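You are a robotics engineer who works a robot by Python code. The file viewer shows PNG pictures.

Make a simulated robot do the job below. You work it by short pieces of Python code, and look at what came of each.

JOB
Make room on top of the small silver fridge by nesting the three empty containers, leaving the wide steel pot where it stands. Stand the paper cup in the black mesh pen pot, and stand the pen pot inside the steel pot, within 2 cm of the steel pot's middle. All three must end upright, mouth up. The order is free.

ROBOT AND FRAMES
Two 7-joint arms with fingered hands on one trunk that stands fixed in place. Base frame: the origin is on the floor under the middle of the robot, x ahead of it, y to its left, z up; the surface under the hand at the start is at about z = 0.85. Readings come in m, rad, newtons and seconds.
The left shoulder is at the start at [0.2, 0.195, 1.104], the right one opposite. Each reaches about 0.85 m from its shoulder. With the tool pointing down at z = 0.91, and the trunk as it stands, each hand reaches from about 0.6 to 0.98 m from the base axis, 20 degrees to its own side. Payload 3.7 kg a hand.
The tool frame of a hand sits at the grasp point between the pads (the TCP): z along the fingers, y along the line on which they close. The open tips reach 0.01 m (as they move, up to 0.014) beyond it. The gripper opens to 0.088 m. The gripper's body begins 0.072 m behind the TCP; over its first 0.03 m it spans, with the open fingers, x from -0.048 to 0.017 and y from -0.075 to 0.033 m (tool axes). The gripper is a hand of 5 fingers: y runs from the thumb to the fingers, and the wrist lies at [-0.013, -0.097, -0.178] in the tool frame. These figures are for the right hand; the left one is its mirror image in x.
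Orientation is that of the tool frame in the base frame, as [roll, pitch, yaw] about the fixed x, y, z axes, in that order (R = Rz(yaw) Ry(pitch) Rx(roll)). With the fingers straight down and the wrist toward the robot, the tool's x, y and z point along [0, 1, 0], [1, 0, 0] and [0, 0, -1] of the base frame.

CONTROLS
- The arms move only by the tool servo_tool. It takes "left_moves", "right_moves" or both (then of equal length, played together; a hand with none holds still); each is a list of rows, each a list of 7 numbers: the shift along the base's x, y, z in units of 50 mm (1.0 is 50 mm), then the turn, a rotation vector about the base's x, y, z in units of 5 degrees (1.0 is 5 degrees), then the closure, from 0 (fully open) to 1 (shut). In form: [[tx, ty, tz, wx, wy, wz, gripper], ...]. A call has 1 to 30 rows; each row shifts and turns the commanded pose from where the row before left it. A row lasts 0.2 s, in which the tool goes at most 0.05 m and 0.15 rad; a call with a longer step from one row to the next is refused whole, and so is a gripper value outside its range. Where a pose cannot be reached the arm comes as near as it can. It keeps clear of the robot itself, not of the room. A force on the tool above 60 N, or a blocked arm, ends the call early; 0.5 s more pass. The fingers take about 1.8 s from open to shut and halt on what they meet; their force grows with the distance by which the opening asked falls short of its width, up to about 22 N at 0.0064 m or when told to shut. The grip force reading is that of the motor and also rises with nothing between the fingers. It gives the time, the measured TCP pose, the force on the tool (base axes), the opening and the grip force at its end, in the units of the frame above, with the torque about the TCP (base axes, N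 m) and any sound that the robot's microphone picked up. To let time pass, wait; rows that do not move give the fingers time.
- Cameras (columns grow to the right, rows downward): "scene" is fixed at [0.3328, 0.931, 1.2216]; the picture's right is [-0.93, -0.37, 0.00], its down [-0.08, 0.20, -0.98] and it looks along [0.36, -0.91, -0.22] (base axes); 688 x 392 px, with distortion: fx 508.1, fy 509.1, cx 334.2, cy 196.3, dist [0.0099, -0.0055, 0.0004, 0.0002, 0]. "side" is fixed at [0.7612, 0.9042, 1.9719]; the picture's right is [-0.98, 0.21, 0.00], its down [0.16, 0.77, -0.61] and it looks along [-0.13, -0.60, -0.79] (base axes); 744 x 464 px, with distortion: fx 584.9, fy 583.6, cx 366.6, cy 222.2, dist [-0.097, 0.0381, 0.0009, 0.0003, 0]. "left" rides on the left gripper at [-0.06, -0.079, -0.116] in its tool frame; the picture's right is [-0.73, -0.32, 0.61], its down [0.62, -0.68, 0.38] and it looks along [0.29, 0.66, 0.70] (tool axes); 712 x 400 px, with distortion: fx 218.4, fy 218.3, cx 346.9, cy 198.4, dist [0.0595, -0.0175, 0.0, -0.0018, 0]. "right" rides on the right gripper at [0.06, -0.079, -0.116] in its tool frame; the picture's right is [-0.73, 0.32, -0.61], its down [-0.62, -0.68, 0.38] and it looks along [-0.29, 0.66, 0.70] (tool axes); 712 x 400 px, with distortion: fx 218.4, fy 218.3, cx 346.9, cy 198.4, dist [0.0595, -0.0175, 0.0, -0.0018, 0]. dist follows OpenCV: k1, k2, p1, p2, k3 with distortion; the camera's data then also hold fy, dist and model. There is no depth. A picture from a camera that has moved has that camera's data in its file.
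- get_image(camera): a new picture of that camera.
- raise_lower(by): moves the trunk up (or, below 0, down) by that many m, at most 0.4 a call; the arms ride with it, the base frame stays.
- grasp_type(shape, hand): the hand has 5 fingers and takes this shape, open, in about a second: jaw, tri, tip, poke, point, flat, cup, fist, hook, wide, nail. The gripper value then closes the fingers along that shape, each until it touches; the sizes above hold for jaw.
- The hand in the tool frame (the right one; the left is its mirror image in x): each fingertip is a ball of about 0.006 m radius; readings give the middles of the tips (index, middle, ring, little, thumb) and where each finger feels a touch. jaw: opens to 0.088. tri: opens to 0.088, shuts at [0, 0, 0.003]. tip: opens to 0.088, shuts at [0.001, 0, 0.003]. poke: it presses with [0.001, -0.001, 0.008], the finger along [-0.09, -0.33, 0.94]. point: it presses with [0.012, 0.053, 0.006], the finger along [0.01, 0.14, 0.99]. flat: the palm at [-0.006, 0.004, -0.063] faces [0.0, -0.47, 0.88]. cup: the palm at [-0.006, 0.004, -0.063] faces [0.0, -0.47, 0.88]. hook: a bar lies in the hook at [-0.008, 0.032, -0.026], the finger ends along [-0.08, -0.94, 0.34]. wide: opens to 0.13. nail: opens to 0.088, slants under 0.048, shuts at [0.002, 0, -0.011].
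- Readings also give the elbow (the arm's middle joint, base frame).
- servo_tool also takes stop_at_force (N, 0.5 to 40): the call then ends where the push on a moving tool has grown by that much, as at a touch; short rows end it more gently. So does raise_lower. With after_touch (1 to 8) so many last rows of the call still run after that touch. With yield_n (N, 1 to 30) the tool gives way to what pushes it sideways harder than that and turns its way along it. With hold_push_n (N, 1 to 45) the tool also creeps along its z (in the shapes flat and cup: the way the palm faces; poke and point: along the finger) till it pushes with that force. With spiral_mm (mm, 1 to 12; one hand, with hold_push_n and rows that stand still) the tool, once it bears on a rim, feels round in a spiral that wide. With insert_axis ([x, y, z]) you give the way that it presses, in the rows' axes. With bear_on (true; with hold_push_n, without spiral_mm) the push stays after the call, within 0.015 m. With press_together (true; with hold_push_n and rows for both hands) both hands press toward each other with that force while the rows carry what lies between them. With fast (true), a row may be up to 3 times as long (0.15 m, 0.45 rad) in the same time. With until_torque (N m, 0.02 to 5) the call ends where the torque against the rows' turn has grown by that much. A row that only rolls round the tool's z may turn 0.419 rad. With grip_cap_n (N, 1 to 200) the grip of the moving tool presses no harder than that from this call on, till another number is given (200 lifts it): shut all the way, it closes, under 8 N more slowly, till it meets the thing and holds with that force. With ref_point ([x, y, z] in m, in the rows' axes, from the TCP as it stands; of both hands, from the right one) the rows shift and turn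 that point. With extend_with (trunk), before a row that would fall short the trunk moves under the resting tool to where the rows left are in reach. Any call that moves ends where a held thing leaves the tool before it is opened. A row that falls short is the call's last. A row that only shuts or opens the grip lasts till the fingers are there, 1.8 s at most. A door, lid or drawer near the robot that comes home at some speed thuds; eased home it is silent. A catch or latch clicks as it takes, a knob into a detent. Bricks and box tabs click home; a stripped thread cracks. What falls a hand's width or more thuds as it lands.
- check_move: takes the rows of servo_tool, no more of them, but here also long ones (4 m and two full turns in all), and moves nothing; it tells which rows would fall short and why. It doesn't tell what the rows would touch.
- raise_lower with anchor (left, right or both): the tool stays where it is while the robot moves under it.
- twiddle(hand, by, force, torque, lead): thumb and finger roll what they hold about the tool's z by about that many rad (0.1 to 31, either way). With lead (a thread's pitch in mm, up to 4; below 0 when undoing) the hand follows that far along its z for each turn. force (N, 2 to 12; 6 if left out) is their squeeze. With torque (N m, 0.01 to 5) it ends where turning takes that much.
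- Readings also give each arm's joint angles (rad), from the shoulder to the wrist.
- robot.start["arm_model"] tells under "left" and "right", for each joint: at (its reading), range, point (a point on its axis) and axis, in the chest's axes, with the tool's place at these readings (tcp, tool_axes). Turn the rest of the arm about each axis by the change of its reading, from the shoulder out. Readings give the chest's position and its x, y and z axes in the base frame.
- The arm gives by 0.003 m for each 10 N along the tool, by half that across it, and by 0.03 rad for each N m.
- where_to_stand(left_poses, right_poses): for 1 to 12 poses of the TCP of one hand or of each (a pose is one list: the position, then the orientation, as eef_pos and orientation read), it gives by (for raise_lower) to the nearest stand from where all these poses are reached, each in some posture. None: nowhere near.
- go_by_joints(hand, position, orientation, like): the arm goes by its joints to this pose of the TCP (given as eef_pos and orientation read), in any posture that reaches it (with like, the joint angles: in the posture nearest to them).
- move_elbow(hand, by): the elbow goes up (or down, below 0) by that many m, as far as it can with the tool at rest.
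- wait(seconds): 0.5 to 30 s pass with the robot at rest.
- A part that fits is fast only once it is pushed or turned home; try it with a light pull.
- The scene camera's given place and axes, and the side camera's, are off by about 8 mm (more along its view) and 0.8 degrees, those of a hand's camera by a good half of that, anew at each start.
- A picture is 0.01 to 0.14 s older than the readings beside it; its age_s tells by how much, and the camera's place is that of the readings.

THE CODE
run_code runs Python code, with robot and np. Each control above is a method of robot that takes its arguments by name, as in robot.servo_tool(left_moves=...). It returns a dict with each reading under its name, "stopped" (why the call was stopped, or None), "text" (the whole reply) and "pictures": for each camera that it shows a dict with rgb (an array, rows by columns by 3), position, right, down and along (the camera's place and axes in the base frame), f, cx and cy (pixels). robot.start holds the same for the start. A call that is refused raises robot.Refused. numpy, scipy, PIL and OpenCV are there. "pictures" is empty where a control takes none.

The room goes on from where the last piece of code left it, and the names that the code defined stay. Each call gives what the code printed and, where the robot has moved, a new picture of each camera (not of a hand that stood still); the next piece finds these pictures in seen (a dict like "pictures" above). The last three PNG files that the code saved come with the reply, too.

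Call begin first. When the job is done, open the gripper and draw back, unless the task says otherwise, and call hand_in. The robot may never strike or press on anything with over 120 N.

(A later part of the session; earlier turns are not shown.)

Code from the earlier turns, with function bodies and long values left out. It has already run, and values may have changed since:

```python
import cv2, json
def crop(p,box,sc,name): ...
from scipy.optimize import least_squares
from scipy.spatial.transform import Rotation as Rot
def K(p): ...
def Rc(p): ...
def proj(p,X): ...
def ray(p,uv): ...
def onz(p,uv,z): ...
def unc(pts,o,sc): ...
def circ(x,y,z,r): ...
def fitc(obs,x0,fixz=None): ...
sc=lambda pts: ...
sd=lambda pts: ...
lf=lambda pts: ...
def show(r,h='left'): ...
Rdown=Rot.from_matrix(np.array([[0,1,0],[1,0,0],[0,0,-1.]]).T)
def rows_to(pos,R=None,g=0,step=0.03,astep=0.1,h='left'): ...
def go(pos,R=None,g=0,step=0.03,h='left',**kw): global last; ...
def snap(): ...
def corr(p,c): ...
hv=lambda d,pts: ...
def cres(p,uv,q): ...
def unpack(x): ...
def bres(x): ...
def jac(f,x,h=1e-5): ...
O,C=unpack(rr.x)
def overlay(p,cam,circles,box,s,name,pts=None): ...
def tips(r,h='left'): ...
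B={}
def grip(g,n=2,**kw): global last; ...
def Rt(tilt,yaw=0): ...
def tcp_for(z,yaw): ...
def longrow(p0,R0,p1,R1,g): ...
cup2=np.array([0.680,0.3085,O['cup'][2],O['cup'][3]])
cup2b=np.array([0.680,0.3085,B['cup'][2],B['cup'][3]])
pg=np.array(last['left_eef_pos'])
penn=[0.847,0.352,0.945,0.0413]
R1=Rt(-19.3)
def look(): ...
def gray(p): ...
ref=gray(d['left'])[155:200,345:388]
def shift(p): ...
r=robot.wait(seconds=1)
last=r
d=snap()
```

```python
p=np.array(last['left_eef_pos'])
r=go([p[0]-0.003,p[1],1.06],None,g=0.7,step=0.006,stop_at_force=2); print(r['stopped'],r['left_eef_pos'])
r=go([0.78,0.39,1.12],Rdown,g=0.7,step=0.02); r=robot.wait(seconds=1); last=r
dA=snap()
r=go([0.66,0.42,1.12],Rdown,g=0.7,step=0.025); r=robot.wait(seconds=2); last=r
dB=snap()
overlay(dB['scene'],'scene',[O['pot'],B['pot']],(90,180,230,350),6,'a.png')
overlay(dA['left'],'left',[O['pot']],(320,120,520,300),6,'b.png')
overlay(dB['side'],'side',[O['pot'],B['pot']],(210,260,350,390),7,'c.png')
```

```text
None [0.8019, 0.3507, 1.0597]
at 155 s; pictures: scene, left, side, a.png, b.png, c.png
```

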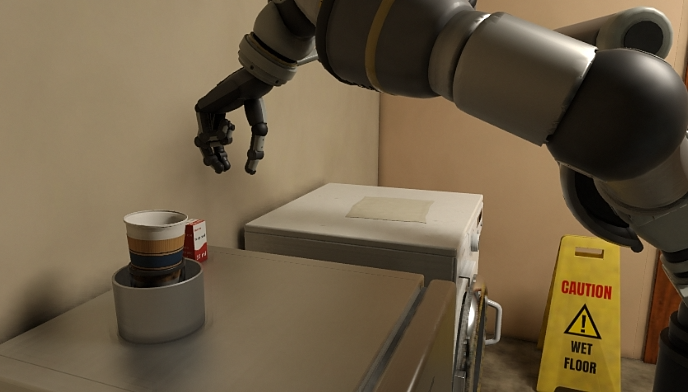

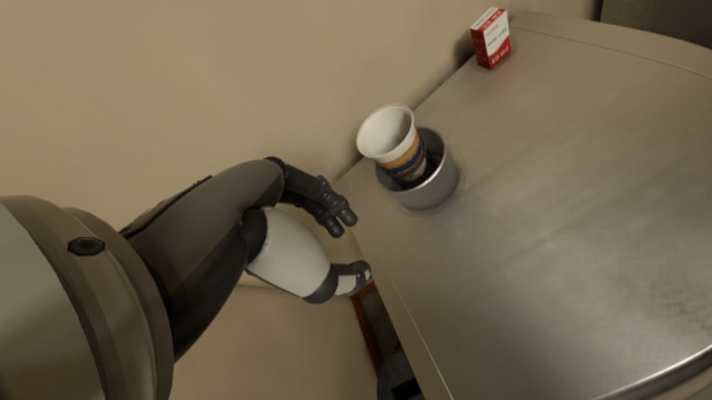

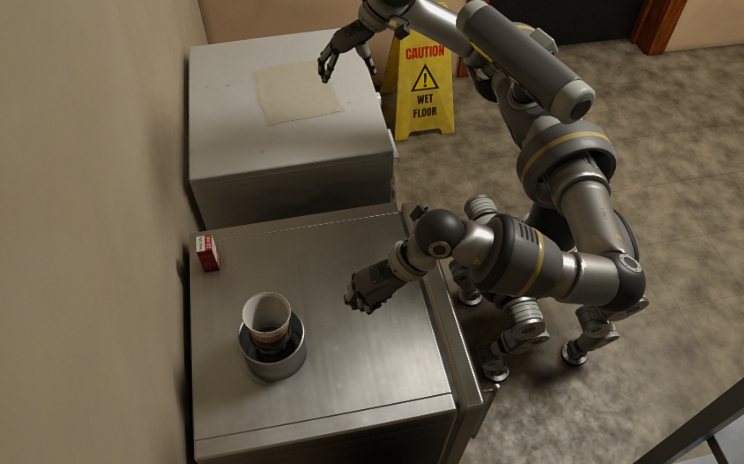

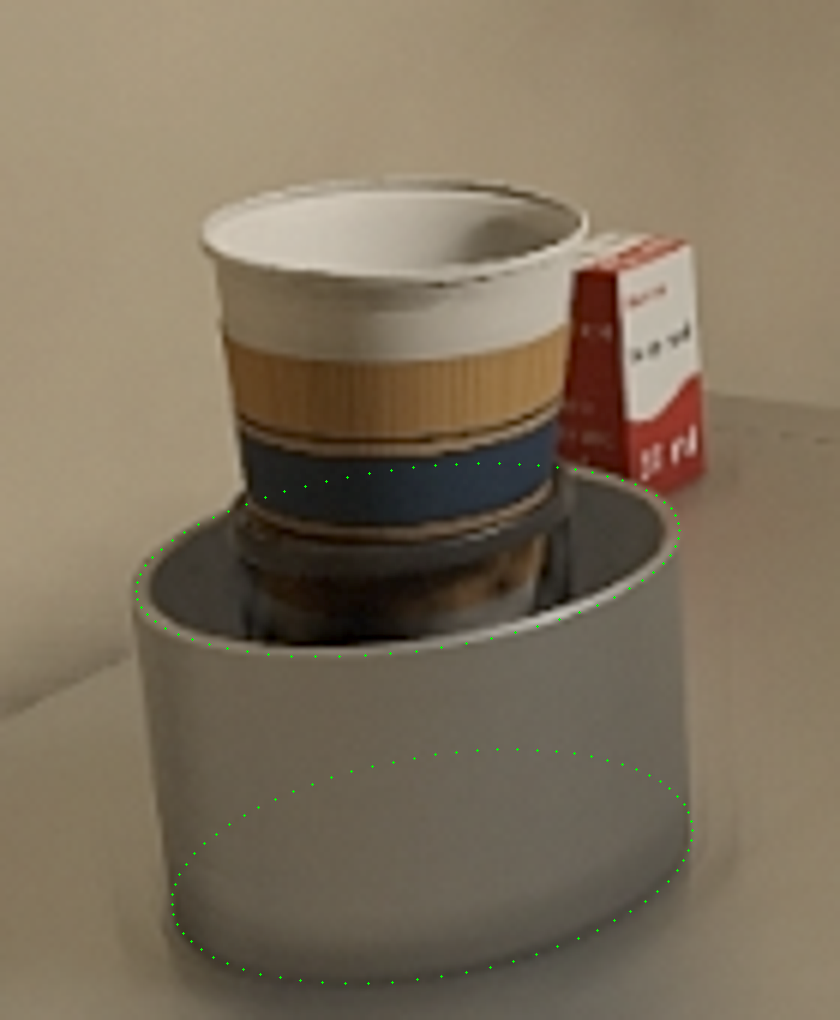

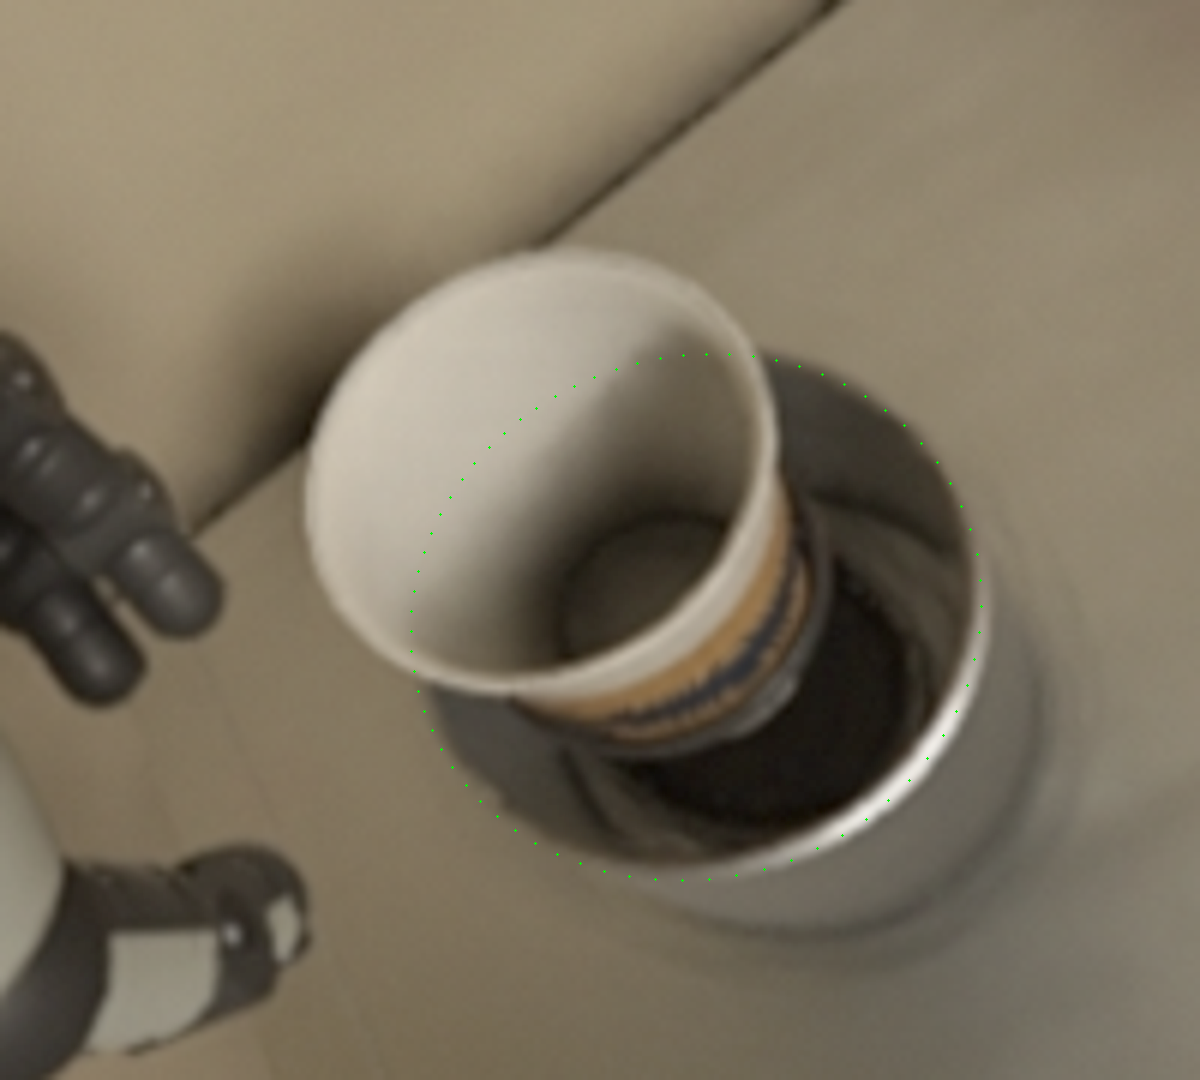

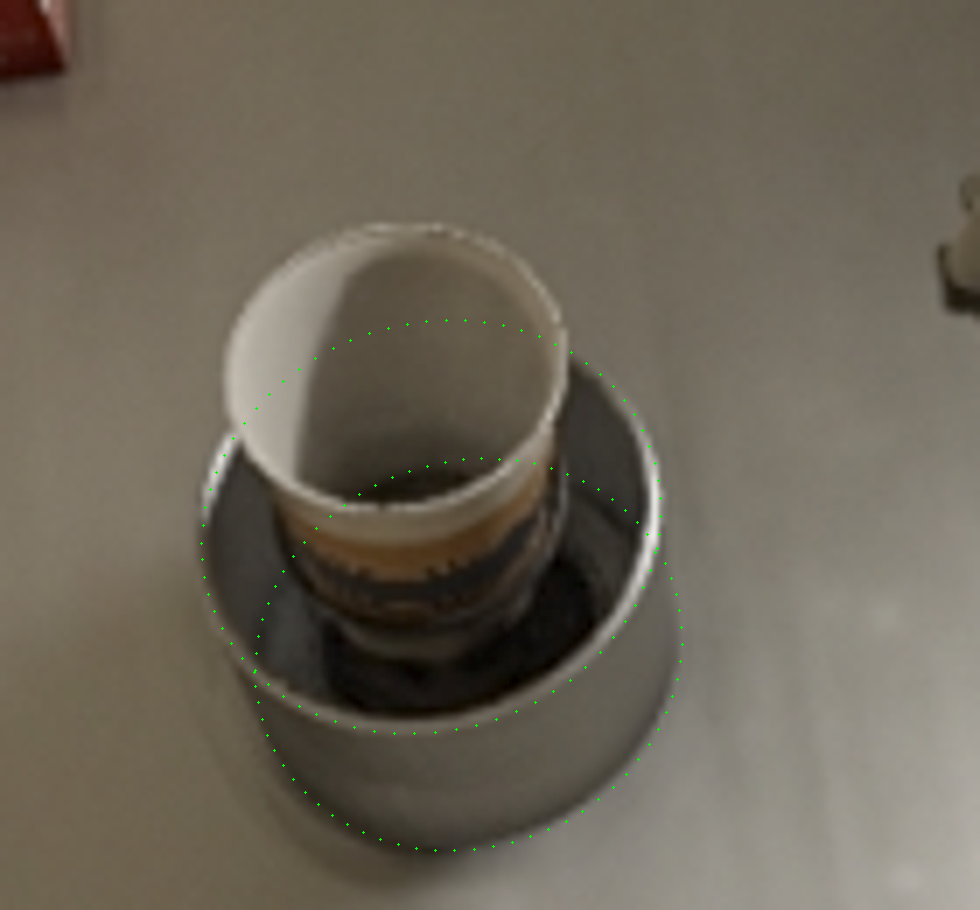

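```python
oS=lambda pts:(corr(dB['scene'],C['scene']),unc(pts,(90,180),6))
oL=lambda pts:(corr(dA['left'],C['left']),unc(pts,(320,120),6))
oD=lambda pts:(corr(dB['side'],C['side']),unc(pts,(210,260),7))
cupo=[oS([(200,240),(260,198),(400,178),(530,190),(592,224),(530,265),(400,283),(270,272)]),
 oL([(304,500),(370,345),(560,244),(700,280),(780,440),(705,595),(510,694),(370,640)]),
 oD([(224,380),(275,272),(410,222),(520,258),(570,355),(515,465),(380,514),(270,475)])]
peno=[oS([(228,520),(572,490),(260,550),(400,560),(520,532)]),
 oL([(833,570),(815,640),(750,720),(640,758),(560,738)]),
 oD([(568,490),(545,560),(480,615),(400,632),(320,600),(275,520)])]
def cres3(p,uv,q,rad):
    Rr=Rot.from_rotvec([q[3],q[4],0]); c=proj(p,Rr.apply(circ(0,0,0,rad))+q[:3])
    d=np.linalg.norm(uv[:,None]-c[None],axis=2); i=d.argmin(1)
    t=c[(i+1)%719]-c[i-1]; t/=np.linalg.norm(t,axis=1)[:,None]; e=uv-c[i]
    return e[:,0]*t[:,1]-e[:,1]*t[:,0]
f=lambda q:np.concatenate([cres3(p,uv,q,0.0453) for p,uv in cupo])
a=least_squares(f,[.847,.351,1.015,0,0],jac=lambda x:jac(f,x),x_scale=0.01); print('cup rim',a.x[:3].round(4),'tilt deg',np.degrees(a.x[3:]).round(1),np.sqrt(np.mean(a.fun**2)).round(2))
f2=lambda q:np.concatenate([cres(p,uv,[q[0],q[1],q[2],0.0413]) for p,uv in peno])
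b=least_squares(f2,[.85,.351,.945],jac=lambda x:jac(f2,x),x_scale=0.01); print('pen rim',b.x.round(4),'off pot middle',np.linalg.norm(b.x[:2]-O['pot'][:2]).round(4))
print('cup depth in pen pot',round(b.x[2]-(a.x[2]-0.111),4))
r=go([0.52,0.42,1.16],Rdown,g=0,step=0.03)
r=robot.grasp_type(shape='jaw',hand='left'); last=r
r=robot.wait(seconds=8); last=r; print(r['left_eef_pos'],r['left_opening'])
dC=snap()
x1=gray(dB['scene'])[205:345,108:210]; x2=gray(dC['scene'])[205:345,108:210]
print('shift of stack px',cv2.phaseCorrelate(x1,x2))
overlay(dC['scene'],'scene',[O['pot'],B['pot'],[*b.x,0.0413],[*a.x[:3],0.0453]],(90,180,230,350),6,'a.png')
```

```text
cup rim [0.8458 0.3492 1.0155] tilt deg [ 1.1 -3.8] 0.51
pen rim [0.8485 0.3513 0.9441] off pot middle 0.0008
cup depth in pen pot 0.0395
[0.517, 0.4216, 1.1628] 0.0853
shift of stack px ((-0.009217455161362409, 0.014877342134326454), 0.9869946999620999)
at 165 s; pictures: scene, left, side, a.png
```

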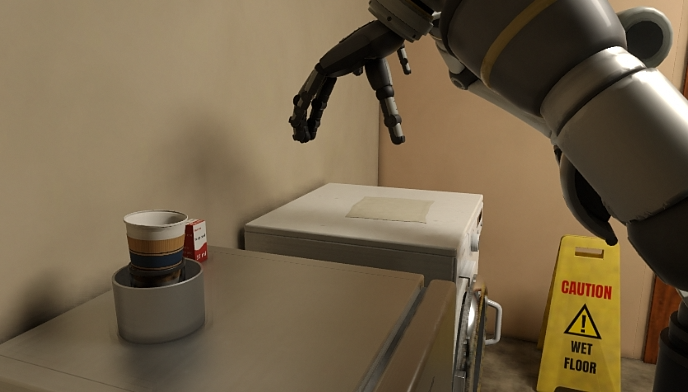

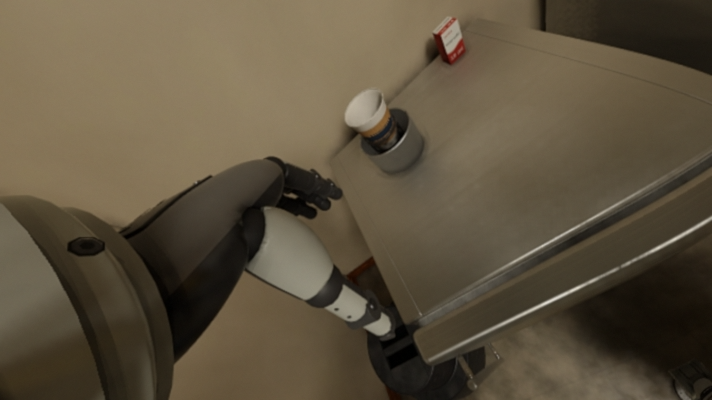

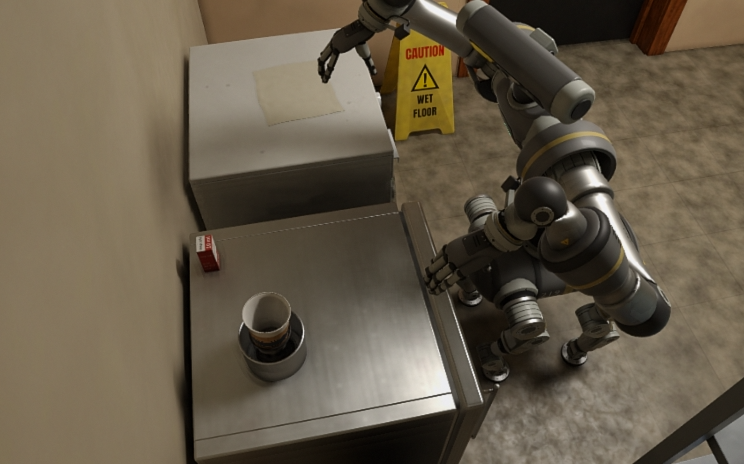

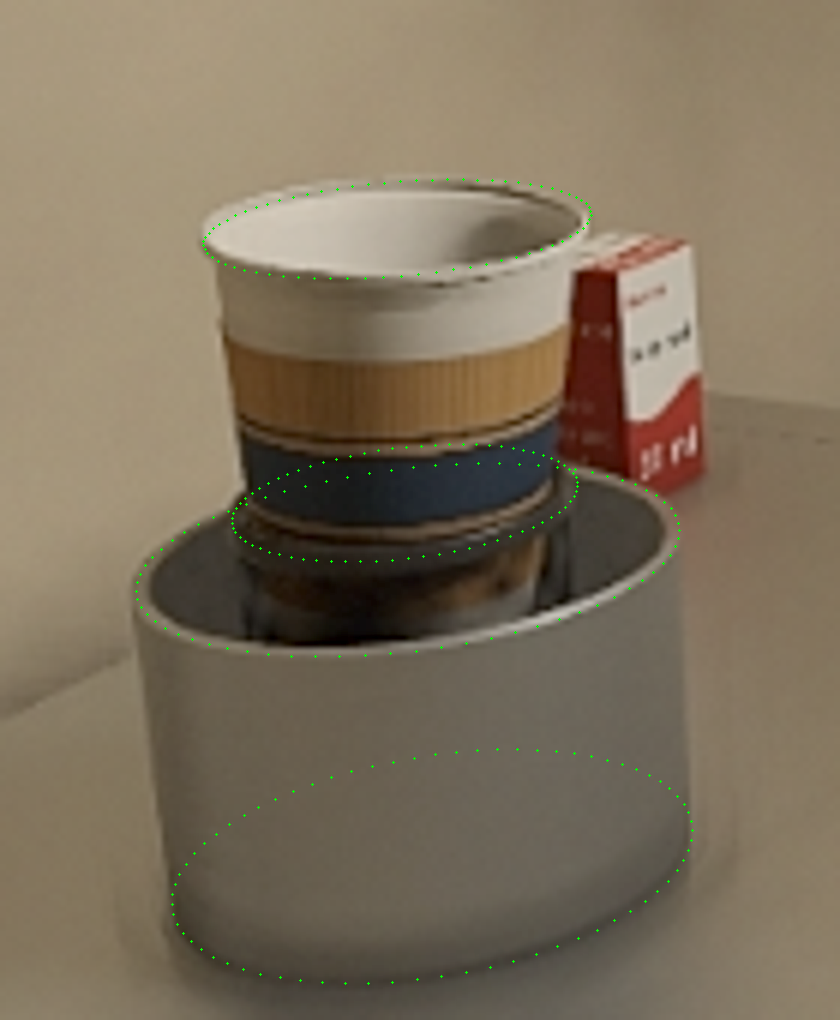

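Request:
hand_in()

```text
Handed in.
```

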